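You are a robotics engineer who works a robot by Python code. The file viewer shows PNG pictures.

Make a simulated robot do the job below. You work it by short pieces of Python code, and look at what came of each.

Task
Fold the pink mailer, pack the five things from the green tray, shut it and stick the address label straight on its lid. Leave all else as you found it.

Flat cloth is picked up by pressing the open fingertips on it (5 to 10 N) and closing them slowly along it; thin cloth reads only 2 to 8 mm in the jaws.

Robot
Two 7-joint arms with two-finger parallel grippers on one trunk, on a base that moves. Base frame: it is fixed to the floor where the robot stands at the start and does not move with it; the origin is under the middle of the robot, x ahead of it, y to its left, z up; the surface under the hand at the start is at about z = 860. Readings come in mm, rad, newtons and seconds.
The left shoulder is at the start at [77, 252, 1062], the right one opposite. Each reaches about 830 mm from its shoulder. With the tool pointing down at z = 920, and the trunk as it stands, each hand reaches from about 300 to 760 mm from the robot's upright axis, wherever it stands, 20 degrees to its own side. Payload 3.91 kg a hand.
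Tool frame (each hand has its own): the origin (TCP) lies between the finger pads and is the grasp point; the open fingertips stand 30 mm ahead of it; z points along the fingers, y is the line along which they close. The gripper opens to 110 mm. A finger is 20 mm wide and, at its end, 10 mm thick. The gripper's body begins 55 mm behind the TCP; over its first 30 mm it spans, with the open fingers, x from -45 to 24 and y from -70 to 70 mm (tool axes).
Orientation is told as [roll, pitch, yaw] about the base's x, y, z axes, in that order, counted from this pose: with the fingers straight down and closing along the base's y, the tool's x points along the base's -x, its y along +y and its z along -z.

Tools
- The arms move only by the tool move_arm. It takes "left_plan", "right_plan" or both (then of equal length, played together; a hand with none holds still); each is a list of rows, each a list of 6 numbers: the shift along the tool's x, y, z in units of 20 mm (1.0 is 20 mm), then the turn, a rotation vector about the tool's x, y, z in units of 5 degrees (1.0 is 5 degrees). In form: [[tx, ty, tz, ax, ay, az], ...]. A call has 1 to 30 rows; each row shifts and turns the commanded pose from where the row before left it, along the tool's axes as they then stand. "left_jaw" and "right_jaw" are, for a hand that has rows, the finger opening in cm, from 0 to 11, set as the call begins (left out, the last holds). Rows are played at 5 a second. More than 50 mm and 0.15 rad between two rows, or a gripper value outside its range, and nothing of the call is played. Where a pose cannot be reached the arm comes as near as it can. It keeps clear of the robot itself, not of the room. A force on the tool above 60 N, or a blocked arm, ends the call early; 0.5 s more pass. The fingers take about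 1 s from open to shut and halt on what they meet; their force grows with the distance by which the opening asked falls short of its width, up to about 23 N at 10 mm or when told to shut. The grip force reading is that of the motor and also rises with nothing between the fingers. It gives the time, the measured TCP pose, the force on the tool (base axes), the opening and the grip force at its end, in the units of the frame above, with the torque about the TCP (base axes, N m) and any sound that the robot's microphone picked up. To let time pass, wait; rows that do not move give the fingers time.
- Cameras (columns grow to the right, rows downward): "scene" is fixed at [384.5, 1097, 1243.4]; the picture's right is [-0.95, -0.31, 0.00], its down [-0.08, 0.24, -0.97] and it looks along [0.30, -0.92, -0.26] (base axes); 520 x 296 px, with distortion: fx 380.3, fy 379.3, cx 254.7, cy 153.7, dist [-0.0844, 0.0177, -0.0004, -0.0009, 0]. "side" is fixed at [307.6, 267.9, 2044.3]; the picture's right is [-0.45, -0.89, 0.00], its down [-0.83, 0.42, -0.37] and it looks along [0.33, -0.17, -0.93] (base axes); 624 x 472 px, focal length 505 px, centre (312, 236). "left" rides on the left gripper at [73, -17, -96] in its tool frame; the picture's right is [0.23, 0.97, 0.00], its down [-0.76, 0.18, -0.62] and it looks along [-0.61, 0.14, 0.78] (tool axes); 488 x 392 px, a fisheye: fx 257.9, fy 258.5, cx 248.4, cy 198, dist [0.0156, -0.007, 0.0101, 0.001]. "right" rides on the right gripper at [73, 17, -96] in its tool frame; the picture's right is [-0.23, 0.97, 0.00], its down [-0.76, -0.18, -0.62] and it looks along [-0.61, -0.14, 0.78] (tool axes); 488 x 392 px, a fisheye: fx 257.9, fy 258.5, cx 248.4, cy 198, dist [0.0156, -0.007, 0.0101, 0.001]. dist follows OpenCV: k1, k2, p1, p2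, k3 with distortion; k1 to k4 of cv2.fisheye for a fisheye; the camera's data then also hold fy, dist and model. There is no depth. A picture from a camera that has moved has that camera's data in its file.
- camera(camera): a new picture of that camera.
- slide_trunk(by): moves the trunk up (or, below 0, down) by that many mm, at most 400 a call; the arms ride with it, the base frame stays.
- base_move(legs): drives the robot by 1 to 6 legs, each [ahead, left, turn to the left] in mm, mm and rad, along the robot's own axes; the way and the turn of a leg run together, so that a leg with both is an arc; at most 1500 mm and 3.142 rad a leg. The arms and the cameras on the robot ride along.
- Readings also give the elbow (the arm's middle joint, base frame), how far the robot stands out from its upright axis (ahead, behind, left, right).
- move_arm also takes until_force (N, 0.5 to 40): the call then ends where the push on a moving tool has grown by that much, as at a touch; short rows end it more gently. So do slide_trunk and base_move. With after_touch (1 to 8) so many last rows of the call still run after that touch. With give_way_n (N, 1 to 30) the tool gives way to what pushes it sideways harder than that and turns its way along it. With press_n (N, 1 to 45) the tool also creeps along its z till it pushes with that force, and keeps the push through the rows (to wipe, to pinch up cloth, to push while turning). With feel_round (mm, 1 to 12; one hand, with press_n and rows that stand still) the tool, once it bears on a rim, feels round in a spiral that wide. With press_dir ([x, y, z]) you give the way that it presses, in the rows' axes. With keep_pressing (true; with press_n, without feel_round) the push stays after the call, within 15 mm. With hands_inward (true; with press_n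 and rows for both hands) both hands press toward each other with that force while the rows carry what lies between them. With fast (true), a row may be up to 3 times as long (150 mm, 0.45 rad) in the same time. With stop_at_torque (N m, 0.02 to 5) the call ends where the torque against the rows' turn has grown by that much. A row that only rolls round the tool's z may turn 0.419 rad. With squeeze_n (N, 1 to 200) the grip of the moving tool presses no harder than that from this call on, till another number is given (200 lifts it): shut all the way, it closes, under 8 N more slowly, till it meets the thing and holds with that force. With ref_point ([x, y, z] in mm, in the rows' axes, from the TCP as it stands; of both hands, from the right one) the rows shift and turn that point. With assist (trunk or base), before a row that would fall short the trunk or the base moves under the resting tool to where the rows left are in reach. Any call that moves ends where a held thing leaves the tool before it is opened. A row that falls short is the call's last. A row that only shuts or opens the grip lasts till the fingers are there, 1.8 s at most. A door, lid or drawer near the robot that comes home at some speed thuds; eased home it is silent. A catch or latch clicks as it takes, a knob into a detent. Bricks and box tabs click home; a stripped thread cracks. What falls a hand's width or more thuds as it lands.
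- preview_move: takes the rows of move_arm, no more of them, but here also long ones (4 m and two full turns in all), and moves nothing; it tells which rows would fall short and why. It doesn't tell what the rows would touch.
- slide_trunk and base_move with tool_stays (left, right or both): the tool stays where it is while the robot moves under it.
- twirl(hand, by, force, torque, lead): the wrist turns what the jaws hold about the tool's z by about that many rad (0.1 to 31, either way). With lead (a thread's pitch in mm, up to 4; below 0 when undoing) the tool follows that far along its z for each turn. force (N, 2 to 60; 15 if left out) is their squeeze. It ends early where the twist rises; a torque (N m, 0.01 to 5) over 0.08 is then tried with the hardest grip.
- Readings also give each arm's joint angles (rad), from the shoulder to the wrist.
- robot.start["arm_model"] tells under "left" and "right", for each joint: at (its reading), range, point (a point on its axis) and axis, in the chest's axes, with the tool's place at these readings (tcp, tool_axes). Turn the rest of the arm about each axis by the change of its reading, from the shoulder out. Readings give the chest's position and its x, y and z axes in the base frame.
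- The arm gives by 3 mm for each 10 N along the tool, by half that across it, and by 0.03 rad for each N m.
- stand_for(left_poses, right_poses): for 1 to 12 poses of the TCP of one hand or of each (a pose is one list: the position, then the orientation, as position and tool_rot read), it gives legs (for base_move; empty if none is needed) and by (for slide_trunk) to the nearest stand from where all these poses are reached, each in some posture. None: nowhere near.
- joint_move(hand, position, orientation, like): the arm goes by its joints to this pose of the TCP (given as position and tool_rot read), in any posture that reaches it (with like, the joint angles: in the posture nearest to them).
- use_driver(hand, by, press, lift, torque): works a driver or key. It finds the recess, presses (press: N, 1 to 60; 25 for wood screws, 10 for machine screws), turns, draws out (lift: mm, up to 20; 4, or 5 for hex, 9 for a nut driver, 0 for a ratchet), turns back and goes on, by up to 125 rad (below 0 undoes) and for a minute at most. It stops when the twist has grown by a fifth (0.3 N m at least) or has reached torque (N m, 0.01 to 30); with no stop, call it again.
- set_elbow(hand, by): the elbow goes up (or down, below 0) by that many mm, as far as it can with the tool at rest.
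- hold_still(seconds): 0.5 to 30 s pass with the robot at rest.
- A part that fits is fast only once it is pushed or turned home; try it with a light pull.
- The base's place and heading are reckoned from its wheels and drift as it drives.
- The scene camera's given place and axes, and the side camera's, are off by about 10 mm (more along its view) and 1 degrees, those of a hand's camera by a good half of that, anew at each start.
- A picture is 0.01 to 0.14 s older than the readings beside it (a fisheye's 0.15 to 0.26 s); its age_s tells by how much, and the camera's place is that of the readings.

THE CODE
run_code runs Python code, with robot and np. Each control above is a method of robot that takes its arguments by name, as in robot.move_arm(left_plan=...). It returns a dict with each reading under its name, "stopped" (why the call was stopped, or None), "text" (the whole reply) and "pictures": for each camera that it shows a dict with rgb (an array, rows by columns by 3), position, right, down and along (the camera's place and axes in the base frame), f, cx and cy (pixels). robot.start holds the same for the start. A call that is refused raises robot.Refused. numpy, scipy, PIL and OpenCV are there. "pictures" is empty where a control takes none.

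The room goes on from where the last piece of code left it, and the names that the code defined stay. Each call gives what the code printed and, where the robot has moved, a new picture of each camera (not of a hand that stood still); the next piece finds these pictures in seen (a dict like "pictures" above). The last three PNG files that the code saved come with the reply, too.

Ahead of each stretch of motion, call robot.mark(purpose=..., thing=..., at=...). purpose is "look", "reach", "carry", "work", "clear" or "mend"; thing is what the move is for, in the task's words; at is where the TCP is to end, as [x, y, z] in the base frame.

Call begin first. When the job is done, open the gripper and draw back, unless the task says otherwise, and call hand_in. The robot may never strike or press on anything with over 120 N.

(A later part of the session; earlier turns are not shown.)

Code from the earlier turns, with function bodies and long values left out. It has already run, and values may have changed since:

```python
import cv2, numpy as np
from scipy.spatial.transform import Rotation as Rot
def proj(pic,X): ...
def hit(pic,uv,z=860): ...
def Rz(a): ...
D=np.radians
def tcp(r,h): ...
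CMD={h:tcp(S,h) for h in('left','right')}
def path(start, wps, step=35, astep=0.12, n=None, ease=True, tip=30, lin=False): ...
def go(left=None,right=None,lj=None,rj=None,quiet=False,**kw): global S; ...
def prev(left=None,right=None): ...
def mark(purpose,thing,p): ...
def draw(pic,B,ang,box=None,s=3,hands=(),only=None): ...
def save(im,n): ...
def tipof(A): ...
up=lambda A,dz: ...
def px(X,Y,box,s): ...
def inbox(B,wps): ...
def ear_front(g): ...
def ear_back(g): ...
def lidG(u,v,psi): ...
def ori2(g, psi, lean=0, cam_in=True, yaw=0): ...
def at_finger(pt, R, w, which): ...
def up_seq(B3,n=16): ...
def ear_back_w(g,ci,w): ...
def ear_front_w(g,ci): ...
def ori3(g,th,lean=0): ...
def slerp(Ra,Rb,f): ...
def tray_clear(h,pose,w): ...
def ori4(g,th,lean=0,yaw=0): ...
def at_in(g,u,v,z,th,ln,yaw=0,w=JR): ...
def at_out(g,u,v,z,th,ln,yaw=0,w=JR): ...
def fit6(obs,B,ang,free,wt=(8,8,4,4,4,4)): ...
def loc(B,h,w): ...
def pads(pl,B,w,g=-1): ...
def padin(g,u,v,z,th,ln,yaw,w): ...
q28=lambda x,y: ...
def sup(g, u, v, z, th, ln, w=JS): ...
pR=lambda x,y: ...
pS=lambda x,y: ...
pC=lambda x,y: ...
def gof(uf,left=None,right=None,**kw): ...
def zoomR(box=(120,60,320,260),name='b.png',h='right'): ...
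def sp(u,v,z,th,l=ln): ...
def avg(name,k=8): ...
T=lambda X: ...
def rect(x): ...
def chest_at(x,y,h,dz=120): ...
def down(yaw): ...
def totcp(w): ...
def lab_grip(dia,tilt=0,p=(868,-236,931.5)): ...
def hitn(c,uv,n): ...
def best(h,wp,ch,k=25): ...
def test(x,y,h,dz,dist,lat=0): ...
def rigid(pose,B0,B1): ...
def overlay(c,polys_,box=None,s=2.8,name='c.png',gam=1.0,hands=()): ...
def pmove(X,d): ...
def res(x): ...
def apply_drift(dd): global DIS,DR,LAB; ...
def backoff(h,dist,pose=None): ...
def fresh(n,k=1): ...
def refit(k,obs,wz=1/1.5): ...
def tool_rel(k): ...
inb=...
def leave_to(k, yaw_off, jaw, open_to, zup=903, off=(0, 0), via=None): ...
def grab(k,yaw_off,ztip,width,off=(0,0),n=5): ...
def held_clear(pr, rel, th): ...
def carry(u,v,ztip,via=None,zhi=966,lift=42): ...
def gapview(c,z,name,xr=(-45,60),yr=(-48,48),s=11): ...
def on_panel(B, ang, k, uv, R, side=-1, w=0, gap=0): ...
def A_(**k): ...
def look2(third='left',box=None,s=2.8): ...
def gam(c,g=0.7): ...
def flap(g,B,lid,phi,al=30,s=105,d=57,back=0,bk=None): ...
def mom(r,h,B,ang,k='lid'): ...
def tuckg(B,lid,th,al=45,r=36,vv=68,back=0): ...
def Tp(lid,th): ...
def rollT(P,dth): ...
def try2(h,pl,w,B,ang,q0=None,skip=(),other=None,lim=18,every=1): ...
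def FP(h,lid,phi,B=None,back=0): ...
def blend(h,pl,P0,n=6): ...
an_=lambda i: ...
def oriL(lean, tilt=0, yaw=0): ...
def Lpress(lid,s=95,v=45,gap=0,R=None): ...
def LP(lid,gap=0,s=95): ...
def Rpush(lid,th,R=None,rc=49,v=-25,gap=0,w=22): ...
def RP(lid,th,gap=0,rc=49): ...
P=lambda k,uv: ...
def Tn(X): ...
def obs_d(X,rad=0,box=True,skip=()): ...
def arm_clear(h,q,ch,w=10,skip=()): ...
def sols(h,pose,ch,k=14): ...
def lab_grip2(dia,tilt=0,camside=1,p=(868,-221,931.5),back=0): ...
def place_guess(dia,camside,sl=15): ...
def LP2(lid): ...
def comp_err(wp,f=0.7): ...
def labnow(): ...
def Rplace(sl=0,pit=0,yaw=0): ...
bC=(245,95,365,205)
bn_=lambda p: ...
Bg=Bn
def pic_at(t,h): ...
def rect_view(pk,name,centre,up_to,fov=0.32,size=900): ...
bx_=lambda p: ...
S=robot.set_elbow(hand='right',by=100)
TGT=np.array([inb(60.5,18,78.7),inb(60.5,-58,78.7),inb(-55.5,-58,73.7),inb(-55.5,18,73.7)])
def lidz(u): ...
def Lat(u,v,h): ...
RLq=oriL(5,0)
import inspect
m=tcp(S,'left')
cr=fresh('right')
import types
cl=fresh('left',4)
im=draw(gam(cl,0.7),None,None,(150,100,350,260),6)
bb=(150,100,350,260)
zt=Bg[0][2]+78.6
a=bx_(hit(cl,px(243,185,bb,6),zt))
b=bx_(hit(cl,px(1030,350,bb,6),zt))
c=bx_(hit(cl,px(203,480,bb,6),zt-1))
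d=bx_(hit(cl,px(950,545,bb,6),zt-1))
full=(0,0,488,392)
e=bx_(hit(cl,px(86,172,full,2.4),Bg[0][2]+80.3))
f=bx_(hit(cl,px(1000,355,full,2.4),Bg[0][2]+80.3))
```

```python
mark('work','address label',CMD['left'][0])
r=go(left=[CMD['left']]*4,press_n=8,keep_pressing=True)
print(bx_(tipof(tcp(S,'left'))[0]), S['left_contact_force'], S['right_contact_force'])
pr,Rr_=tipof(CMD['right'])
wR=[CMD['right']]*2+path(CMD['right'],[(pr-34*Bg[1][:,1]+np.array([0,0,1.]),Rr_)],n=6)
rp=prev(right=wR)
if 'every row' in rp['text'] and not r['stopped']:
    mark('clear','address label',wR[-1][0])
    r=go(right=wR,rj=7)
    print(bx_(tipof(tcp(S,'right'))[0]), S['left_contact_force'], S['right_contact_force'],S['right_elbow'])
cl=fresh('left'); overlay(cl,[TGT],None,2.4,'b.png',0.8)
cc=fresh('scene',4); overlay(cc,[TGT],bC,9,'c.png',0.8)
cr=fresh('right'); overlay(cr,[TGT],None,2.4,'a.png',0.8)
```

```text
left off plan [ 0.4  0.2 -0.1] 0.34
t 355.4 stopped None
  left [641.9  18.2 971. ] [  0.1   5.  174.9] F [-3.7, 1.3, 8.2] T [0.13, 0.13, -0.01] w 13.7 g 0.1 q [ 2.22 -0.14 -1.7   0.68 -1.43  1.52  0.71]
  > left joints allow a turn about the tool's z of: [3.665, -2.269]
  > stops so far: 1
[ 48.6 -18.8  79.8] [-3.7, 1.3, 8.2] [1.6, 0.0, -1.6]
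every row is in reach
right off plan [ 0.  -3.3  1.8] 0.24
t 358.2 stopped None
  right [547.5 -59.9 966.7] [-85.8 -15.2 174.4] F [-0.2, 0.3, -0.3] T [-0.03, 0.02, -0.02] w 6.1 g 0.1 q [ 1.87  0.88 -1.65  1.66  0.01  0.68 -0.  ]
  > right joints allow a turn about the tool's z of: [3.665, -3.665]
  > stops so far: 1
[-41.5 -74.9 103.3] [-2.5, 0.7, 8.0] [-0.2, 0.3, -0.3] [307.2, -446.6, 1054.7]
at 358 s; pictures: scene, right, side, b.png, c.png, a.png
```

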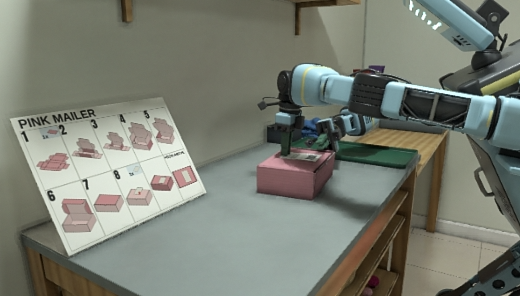

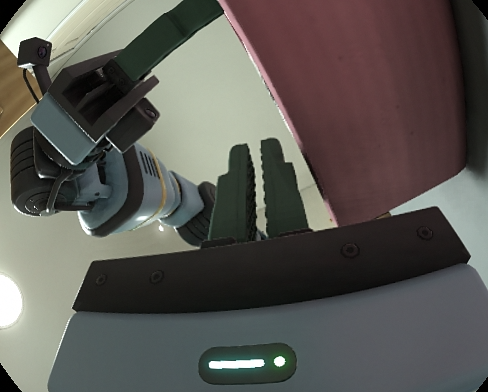

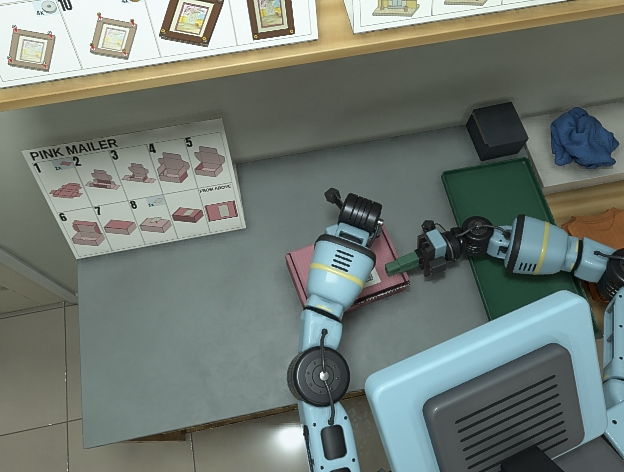

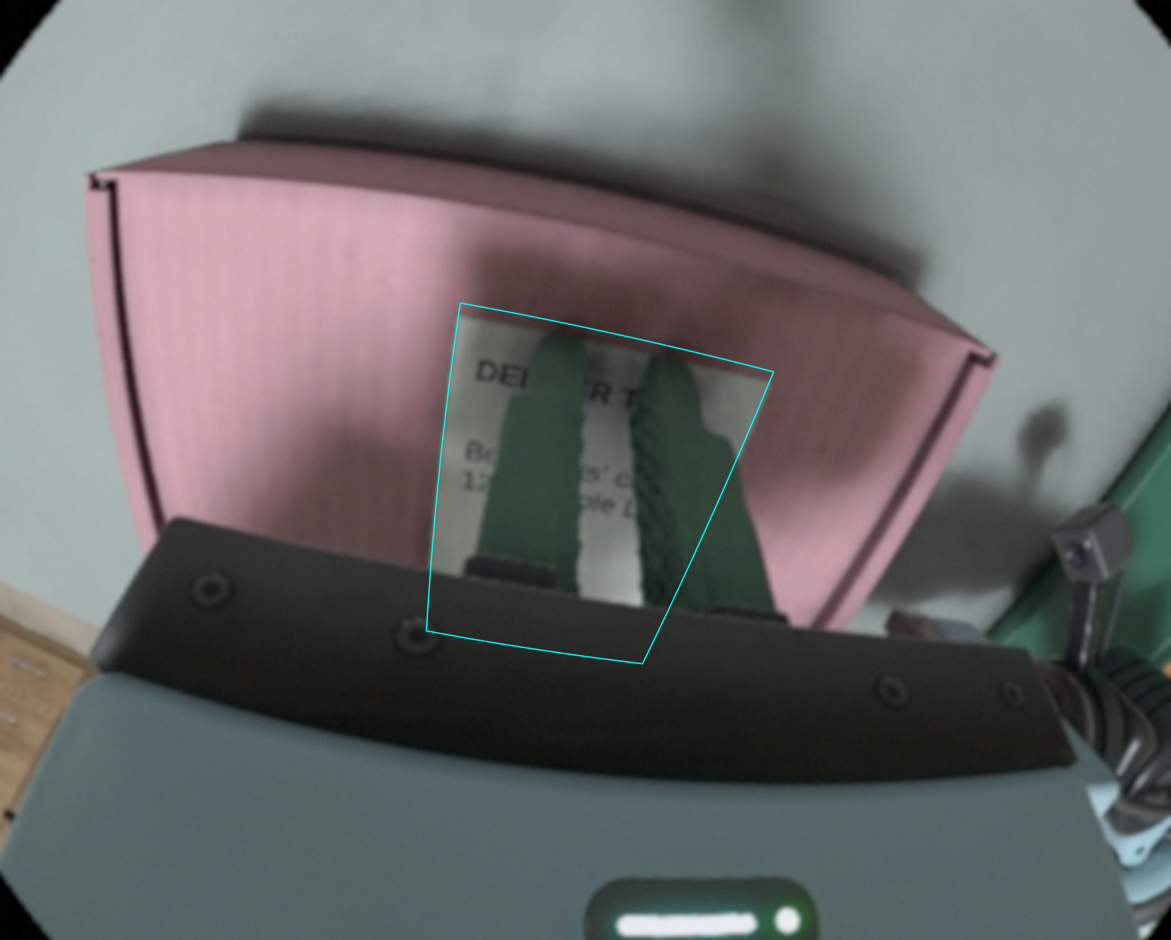

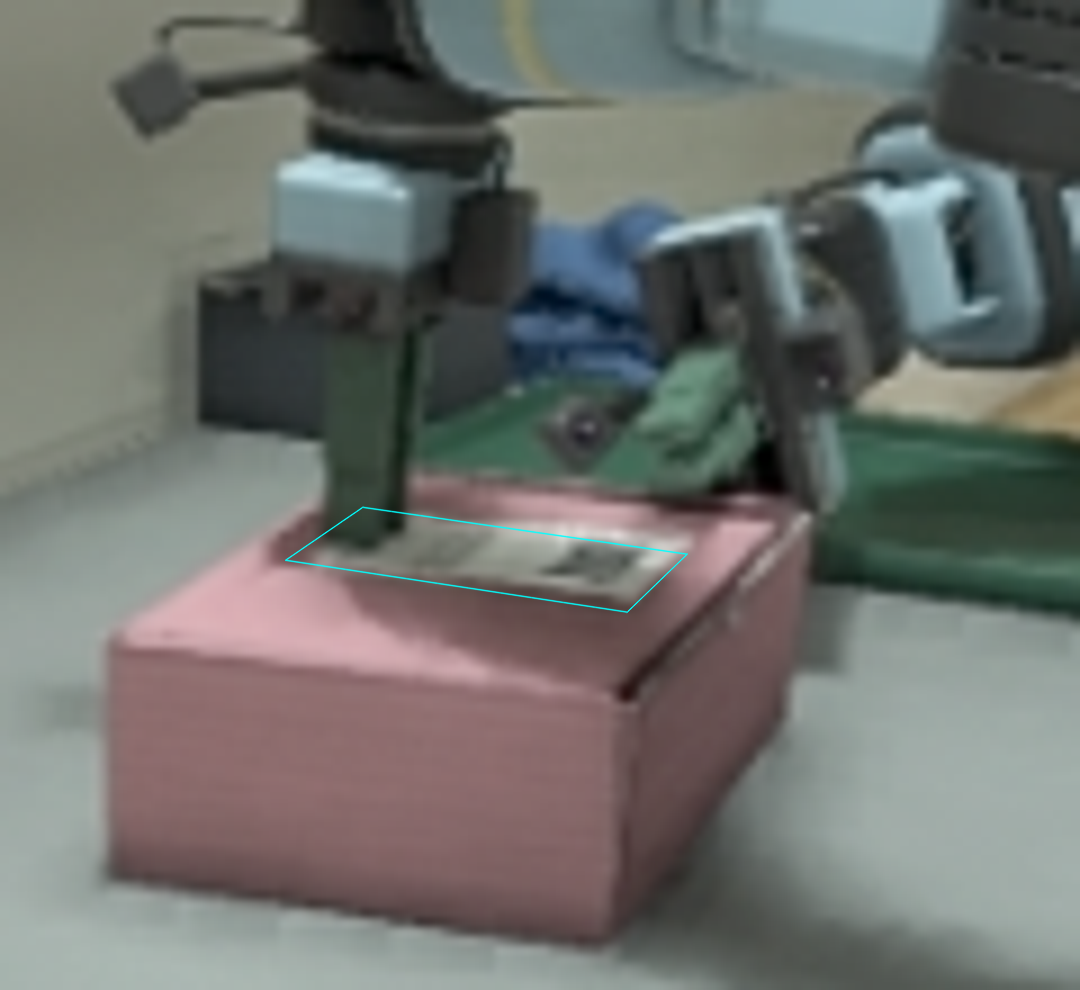

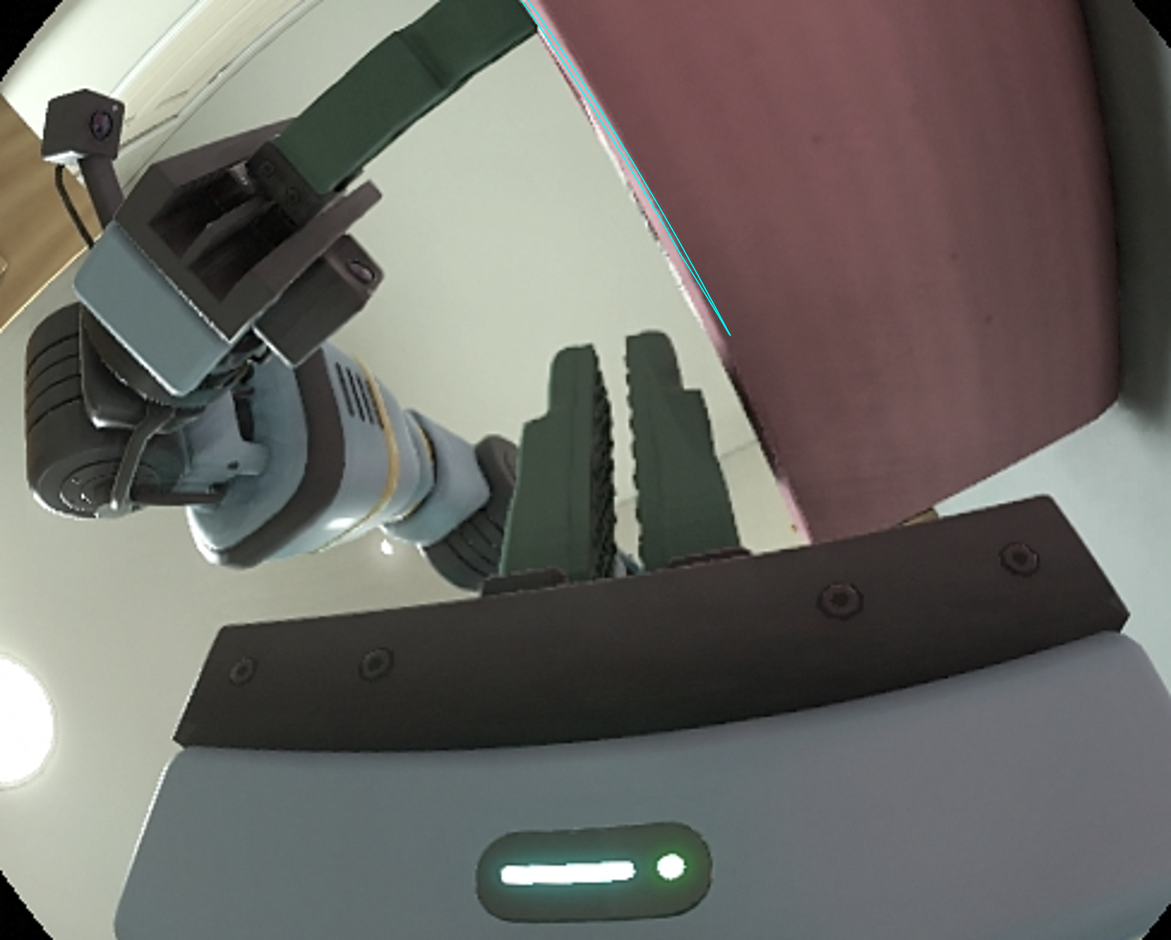

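```python
Rm=CMD['right'][1]
mark('work','pink mailer',CMD['right'][0]+np.array([0,0,-6.]))
r=go(right=[CMD['right']]*5,press_n=10,press_dir=[float(a) for a in Rm.T@np.array([0,0,-1.])],keep_pressing=True)
print('R',bx_(tipof(tcp(S,'right'))[0]), S['left_contact_force'], S['right_contact_force'],S['right_elbow'])
if not r['stopped'] and S['right_contact_force'][2]>6:
    pl_,Rl_=tipof(CMD['left'])
    dU=Bg[1]@np.array([-np.cos(D(2.4)),0,-np.sin(D(2.4))])
    wL=path(CMD['left'],[(pl_+26*dU,Rl_)],n=5)
    mark('work','address label',wL[-1][0])
    r=go(left=wL,press_n=6,keep_pressing=True)
    print('L',bx_(tipof(tcp(S,'left'))[0]), S['left_contact_force'], S['right_contact_force'])
cl=fresh('left'); overlay(cl,[TGT],None,2.4,'b.png',0.8)
cc=fresh('scene',4); overlay(cc,[TGT],bC,9,'c.png',0.8)
```

```text
right off plan [-0.7 -3.  -6.6] 0.38
t 359.4 stopped None
  right [546.8 -59.5 958.3] [-85.9 -15.1 174.5] F [-1.2, -0.4, 8.9] T [-0.14, -0.04, 0.04] w 4.5 g 0.0 q [ 1.84  0.87 -1.64  1.65  0.    0.69 -0.02]
  > right joints allow a turn about the tool's z of: [3.665, -3.665]
  > stops so far: 1
R [-42.3 -74.5  95. ] [-0.5, 1.0, 6.7] [-1.2, -0.4, 8.9] [309.9, -446.1, 1048.0]
left off plan [2.1 0.6 0.7] 0.69
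t 360.8 stopped None
  left [618.2  20.5 970.6] [  0.    5.7 174.9] F [5.5, -0.4, 9.6] T [0.04, -0.12, 0.0] w 13.9 g 0.0 q [ 2.25 -0.04 -1.7   0.93 -1.44  1.5   0.86]
  > left joints allow a turn about the tool's z of: [3.84, -2.094]
  > stops so far: 1
L [ 25.1 -18.6  79.4] [5.5, -0.4, 9.6] [-0.8, 0.6, 9.7]
at 361 s; pictures: scene, right, left, side, b.png, c.png
```

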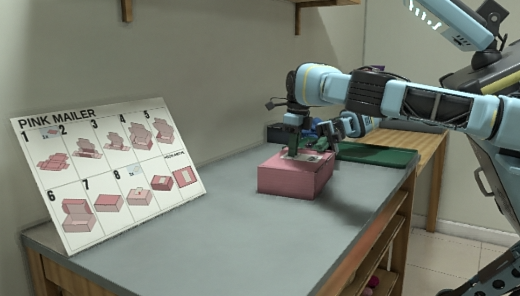

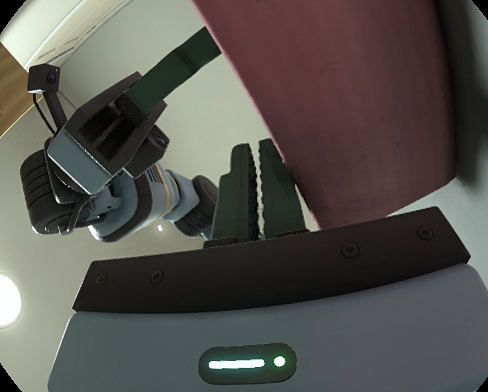

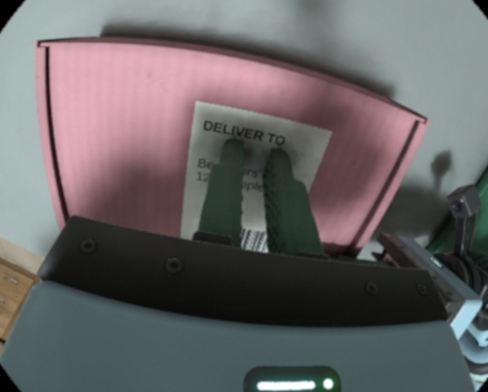

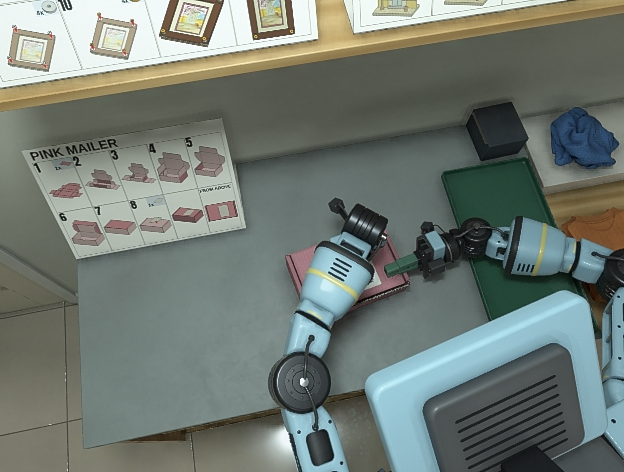

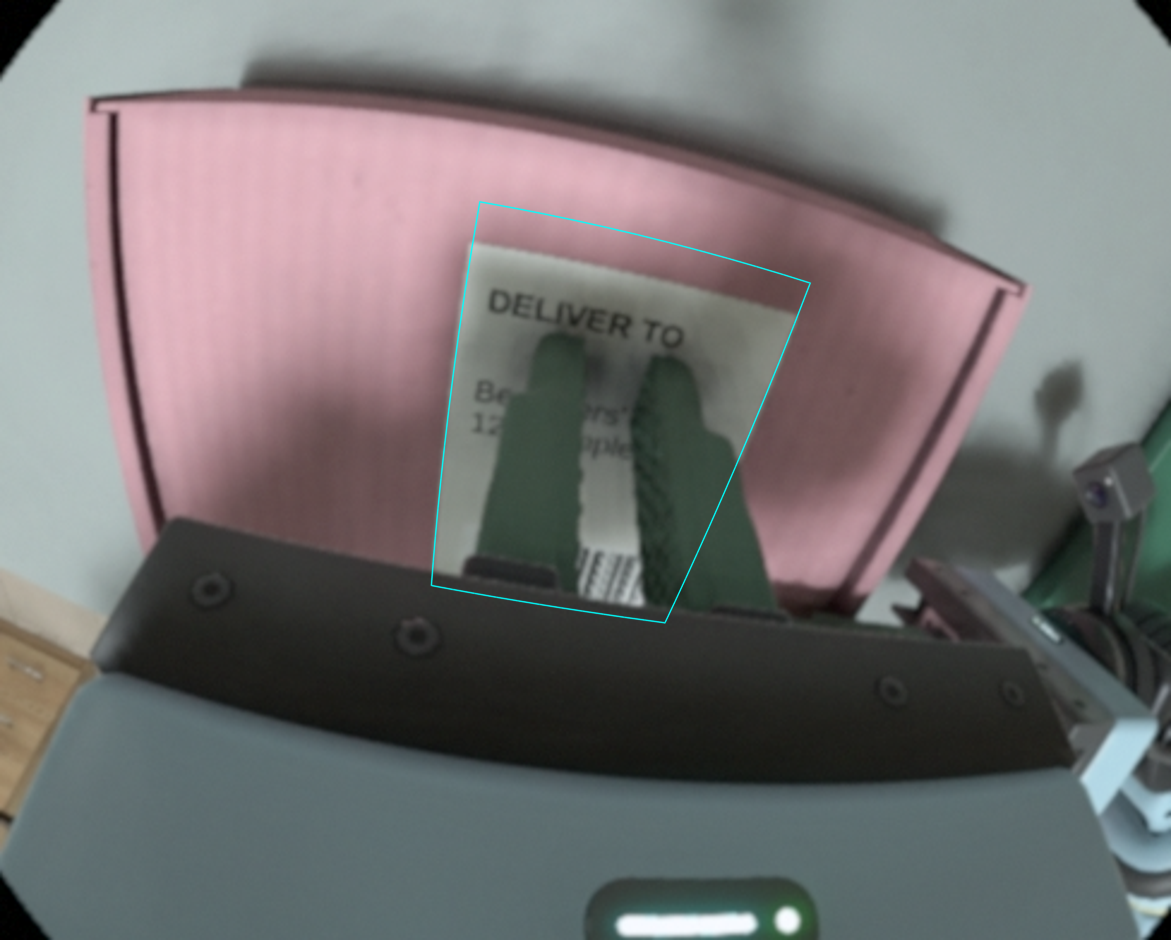

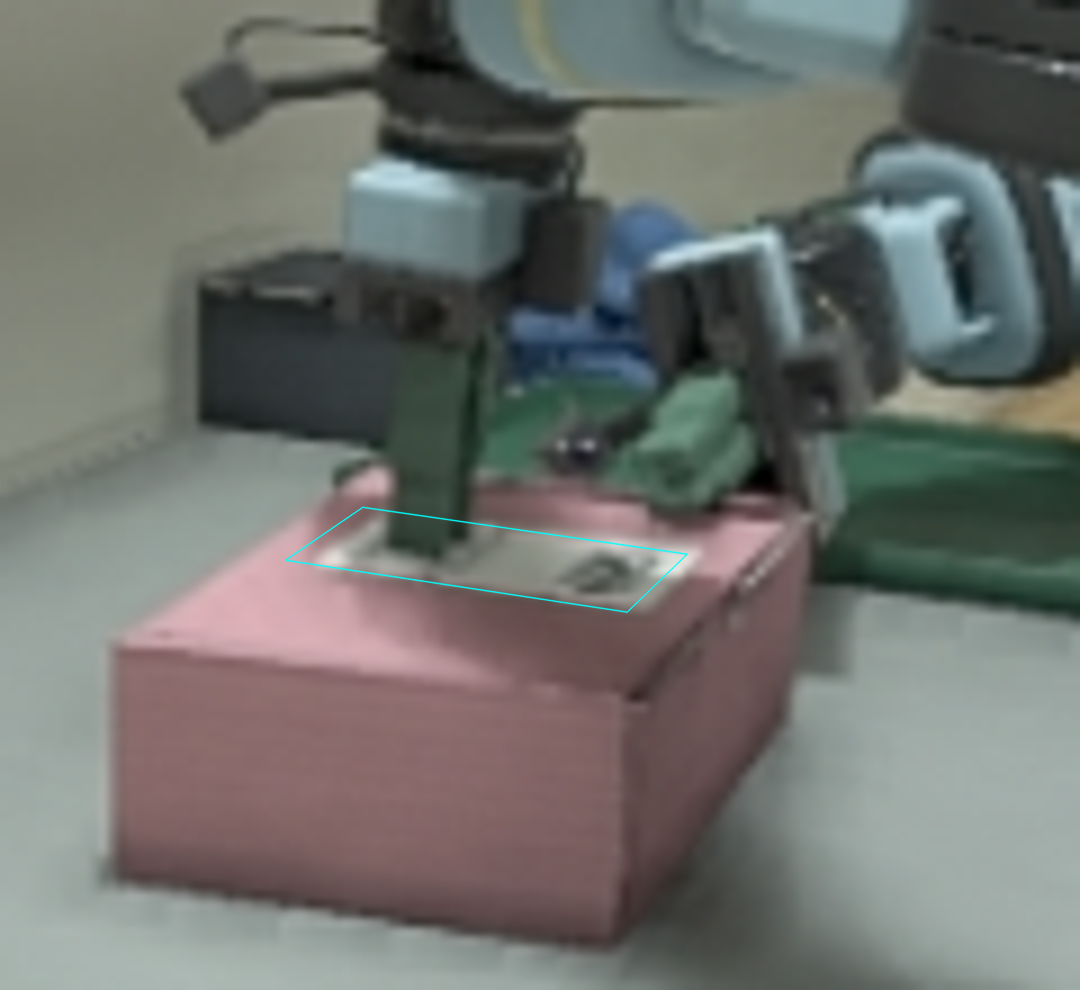

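```python
cl=fresh('left',4)
bb=(20,20,460,260); im=draw(gam(cl,0.8),None,None,bb,3); save(im,'a.png')
def topdown(c,z=78.5,s=4,U=(-100,100),V=(-140,140)):
    uu=np.arange(U[1],U[0],-1/s); vv=np.arange(V[1],V[0],-1/s)
    Ug,Vg=np.meshgrid(uu,vv,indexing='ij')
    Zg=np.full_like(Ug,z) if z is not None else lidz(Ug)+0.3
    X=Bg[0]+np.stack([Ug,Vg,Zg],-1)@Bg[1].T
    uv=proj(c,X).astype(np.float32)
    im=cv2.remap(c['rgb'],uv[...,0],uv[...,1],cv2.INTER_CUBIC)
    for u in range(-100,101,20):
        y=int((U[1]-u)*s); cv2.line(im,(0,y),(12,y),(0,255,255),1); cv2.putText(im,str(u),(14,y+4),0,0.4,(0,255,255),1)
    for v in range(-140,141,20):
        x=int((V[1]-v)*s); cv2.line(im,(x,0),(x,12),(0,255,255),1); cv2.putText(im,str(v),(x-10,24),0,0.4,(0,255,255),1)
    return im
save(topdown(gam(cl,0.8),79.0),'b.png')
```

```text
at 361 s; pictures: a.png, b.png
```

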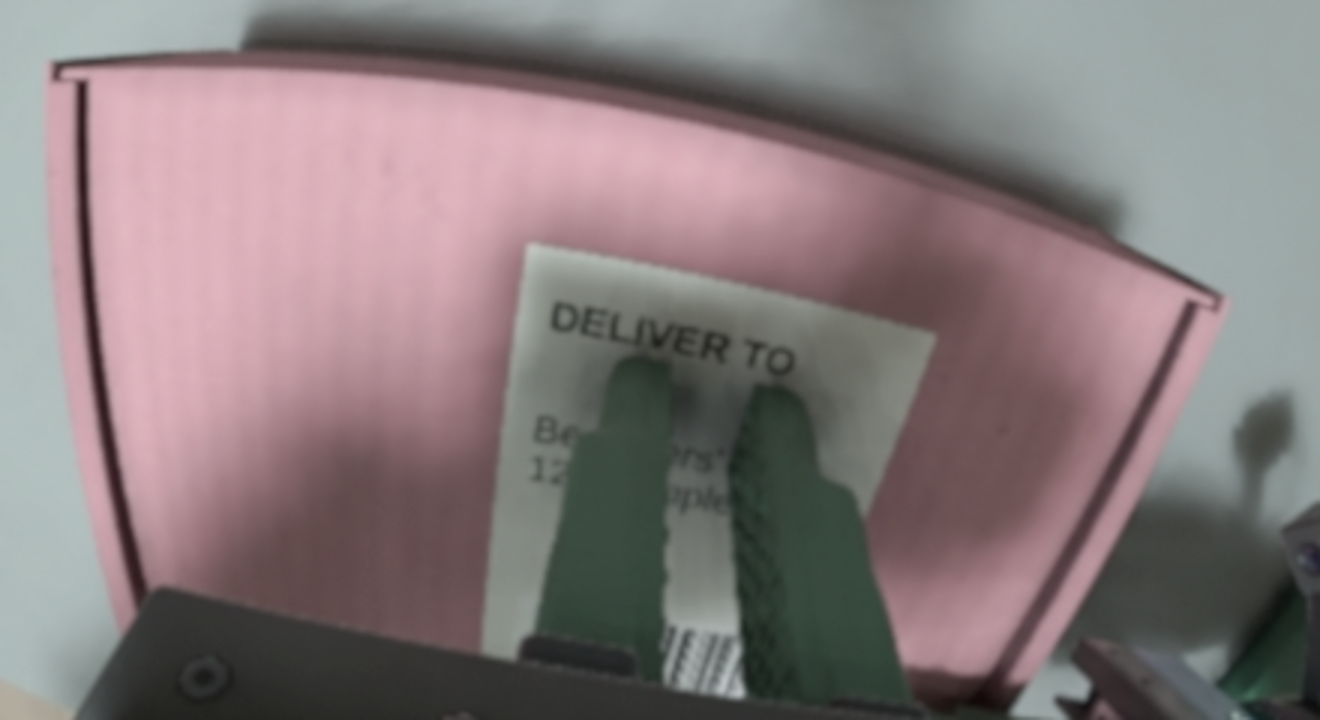

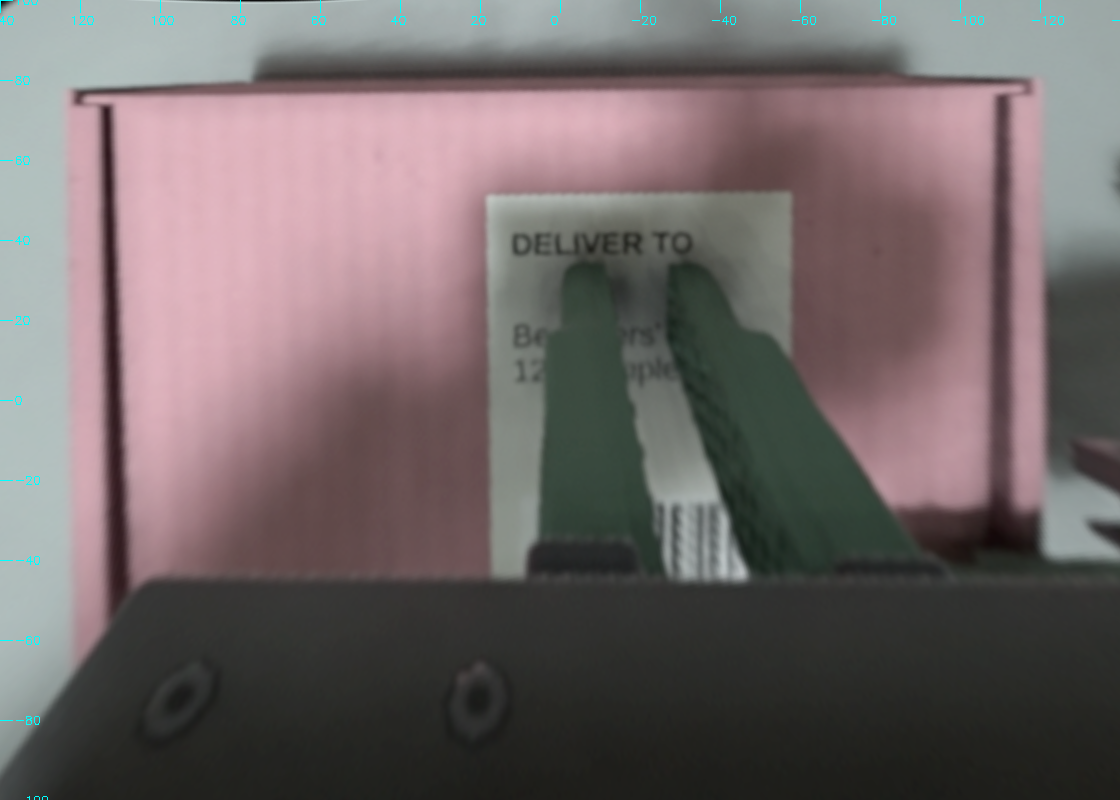

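```python
pl_,Rl_=tipof(CMD['left'])
dU=Bg[1]@Rz(D(0.6))@np.array([-np.cos(D(2.0)),0,-np.sin(D(2.0))])
wL=path(CMD['left'],[(pl_+77*dU,RLq)],n=13)
rp=prev(left=wL)
if 'every row' in rp['text']:
    mark('work','address label',wL[-1][0])
    r=go(left=wL,press_n=5.5,keep_pressing=True)
    print('L',bx_(tipof(tcp(S,'left'))[0]), S['left_contact_force'], S['right_contact_force'],'R',bx_(tipof(tcp(S,'right'))[0]))
cl=fresh('left',2); save(topdown(gam(cl,0.8),None),'b.png')
cc=fresh('scene',4); overlay(cc,[TGT],bC,9,'c.png',0.8)
```

```text
every row is in reach
left off plan [-1.8 -1.  -0.1] 0.24
t 363.9 stopped None
  left [539.8  25.9 967.8] [  0.1   4.8 175.1] F [2.9, -0.7, 4.9] T [0.03, 0.01, -0.04] w 13.7 g 0.1 q [ 2.28  0.12 -1.69  1.39 -1.44  1.48  1.15]
  > left joints allow a turn about the tool's z of: [4.014, -1.92]
  > stops so far: 1
L [-53.9 -20.1  76.6] [2.9, -0.7, 4.9] [-0.5, 1.6, 8.9] R [-41.7 -72.6  94.8]
at 364 s; pictures: scene, left, side, b.png, c.png
```

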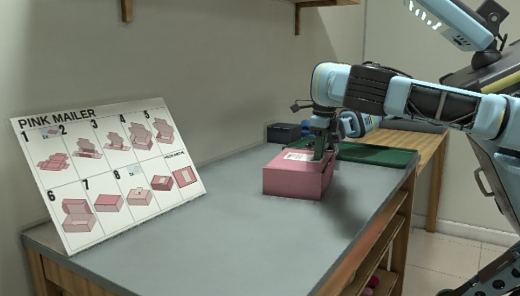

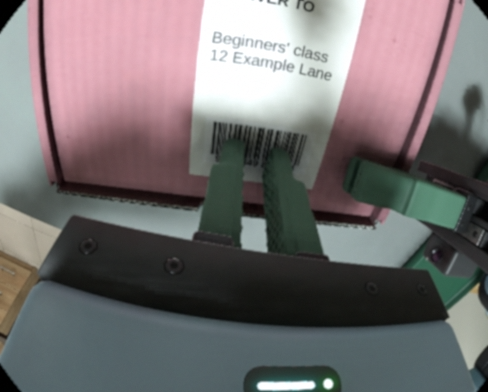

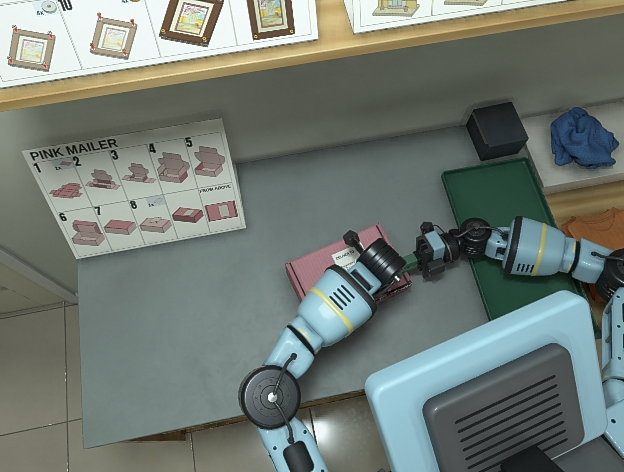

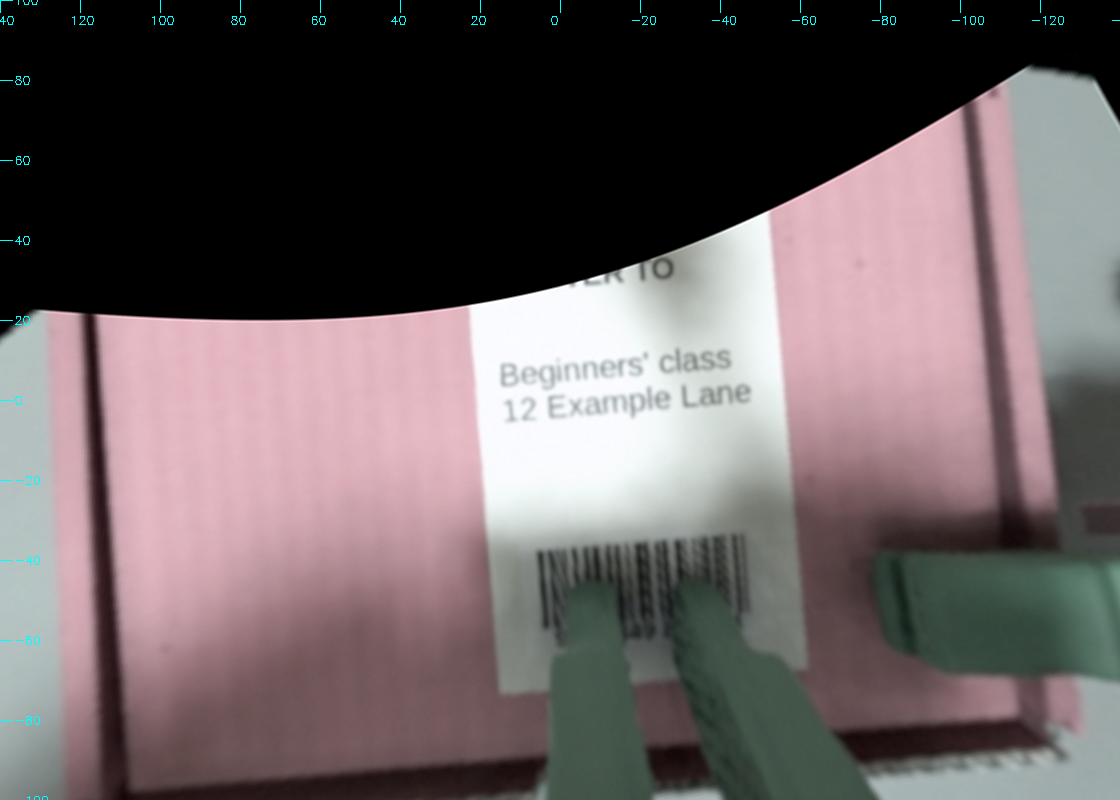

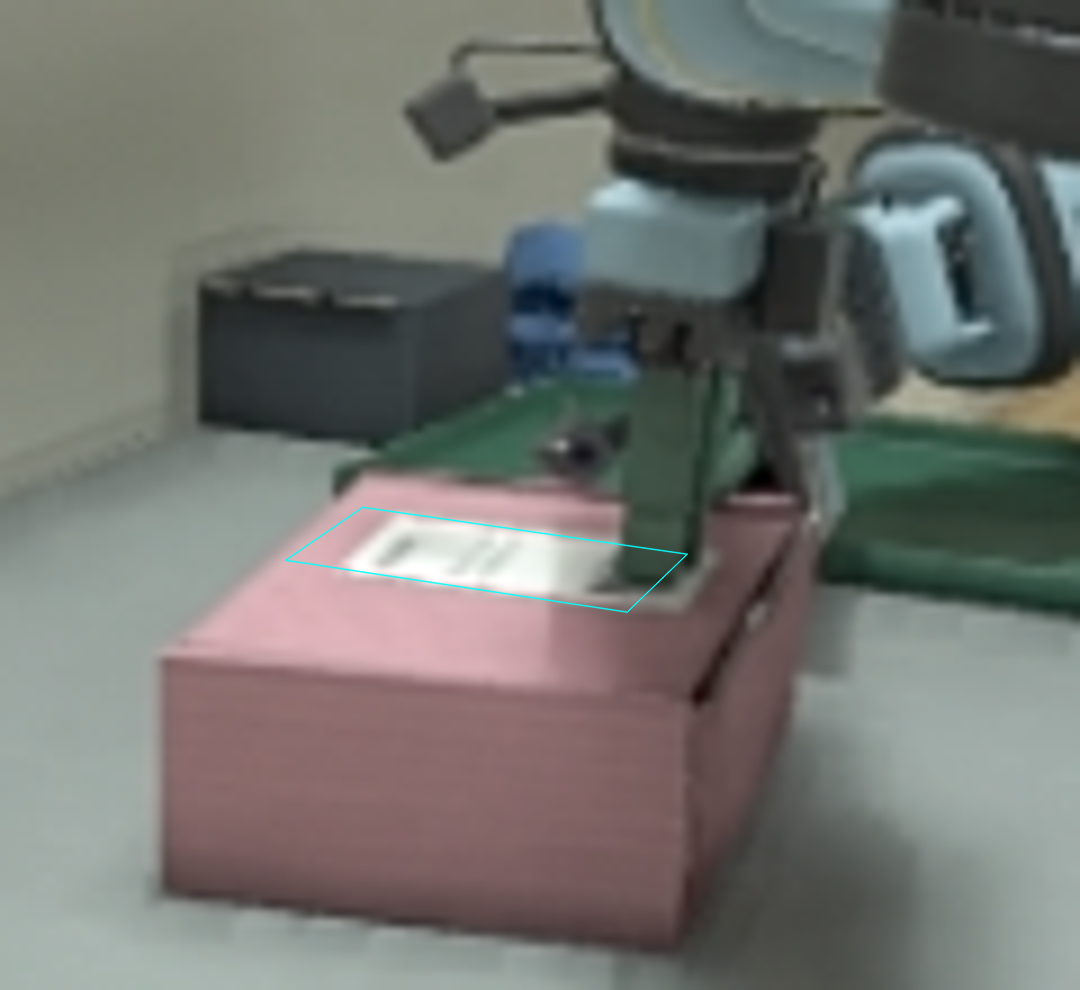

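```python
pl_,Rl_=tipof(CMD['left']); b0=bx_(pl_)
tg=inb(37,-16.5,b0[2]+2.6)
Rend=oriL(2,0,2.5)
wL=[CMD['left']]+path(CMD['left'],[(tg,Rend)],n=14)
rp=prev(left=wL)
if 'every row' in rp['text']:
    mark('work','address label',wL[-1][0])
    r=go(left=wL,lj=42,press_n=5.5)
    print('L',bx_(tipof(tcp(S,'left'))[0]), S['left_contact_force'], S['right_contact_force'],'R',bx_(tipof(tcp(S,'right'))[0]))
cl=fresh('left',2); save(topdown(gam(cl,0.8),None),'b.png')
cc=fresh('scene',4); overlay(cc,[],bC,9,'c.png',0.8)
```

```text
every row is in reach
left off plan [ 0.2 -0.5  0.2] 0.51
t 367.8 stopped None
  left [632.2  20.7 970.7] [  0.    1.5 177.4] F [-3.5, 0.9, 6.8] T [-0.06, 0.07, -0.04] w 41.7 g 0.0 q [ 2.22 -0.14 -1.68  0.67 -1.4   1.58  0.75]
  > left joints allow a turn about the tool's z of: [3.665, -2.269]
  > stops so far: 1
L [ 36.9 -17.1  79.4] [-3.5, 0.9, 6.8] [1.9, 1.7, 10.3] R [-41.1 -72.9  94.3]
at 368 s; pictures: scene, left, side, b.png, c.png
```

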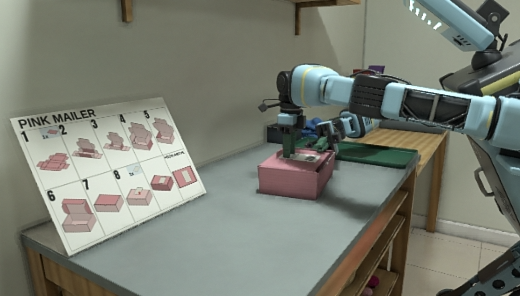

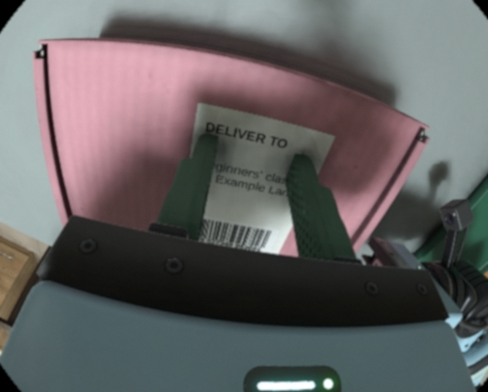

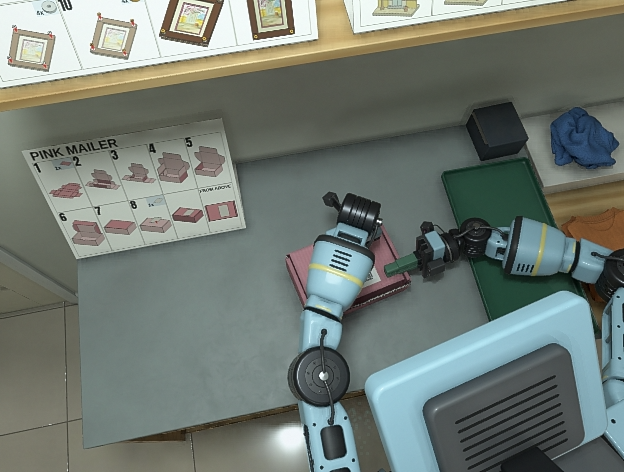

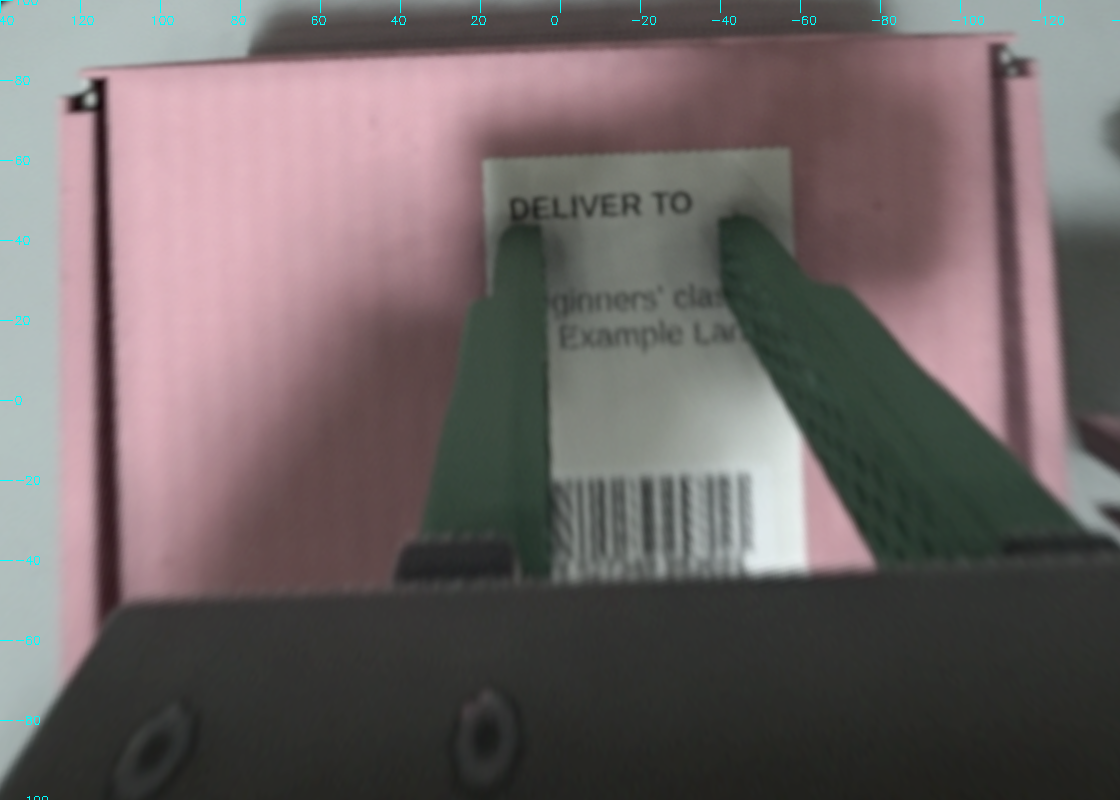

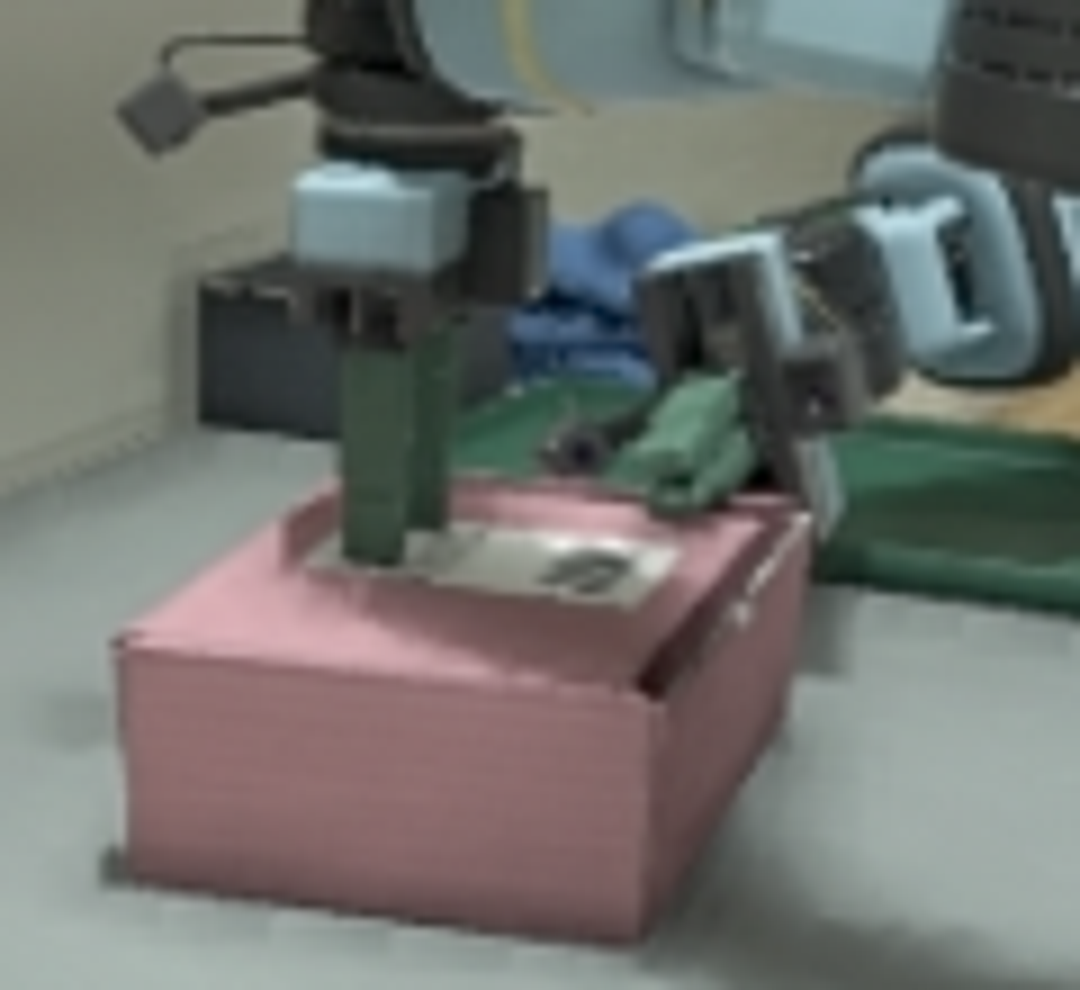

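```python
pl_,Rl_=tipof(CMD['left'])
dU=Bg[1]@Rz(D(2))@np.array([1.,0,0.02])
Rb=oriL(3.5,0,2.0)
wL=totcp([(pl_+s*dU,Rb if s>5 or k>1 else Rl_) for k,s in enumerate([3,7,10,11,8,5,3])])
rp=prev(left=wL)
if 'every row' in rp['text']:
    mark('work','address label',wL[-1][0])
    r=go(left=wL,press_n=5.5)
    print('L',bx_(tipof(tcp(S,'left'))[0]), S['left_contact_force'], S['right_contact_force'],'R',bx_(tipof(tcp(S,'right'))[0]))
cl=fresh('left',2); save(topdown(gam(cl,0.8),None),'b.png')
cc=fresh('scene',4); overlay(cc,[],bC,9,'c.png',0.8)
```

```text
every row is in reach
left off plan [ 3.8  1.8 -0.3] 0.41
t 369.5 stopped None
  left [638.3  21.4 970.4] [  0.1   3.9 177.1] F [4.8, -0.3, 8.8] T [0.03, -0.09, -0.03] w 41.5 g 0.1 q [ 2.22 -0.13 -1.69  0.71 -1.43  1.54  0.77]
  > left joints allow a turn about the tool's z of: [3.665, -2.269]
  > stops so far: 1
L [ 44.2 -15.9  79.2] [4.8, -0.3, 8.8] [1.1, 1.2, 10.1] R [-41.1 -72.9  94.3]
at 370 s; pictures: scene, left, side, b.png, c.png
```

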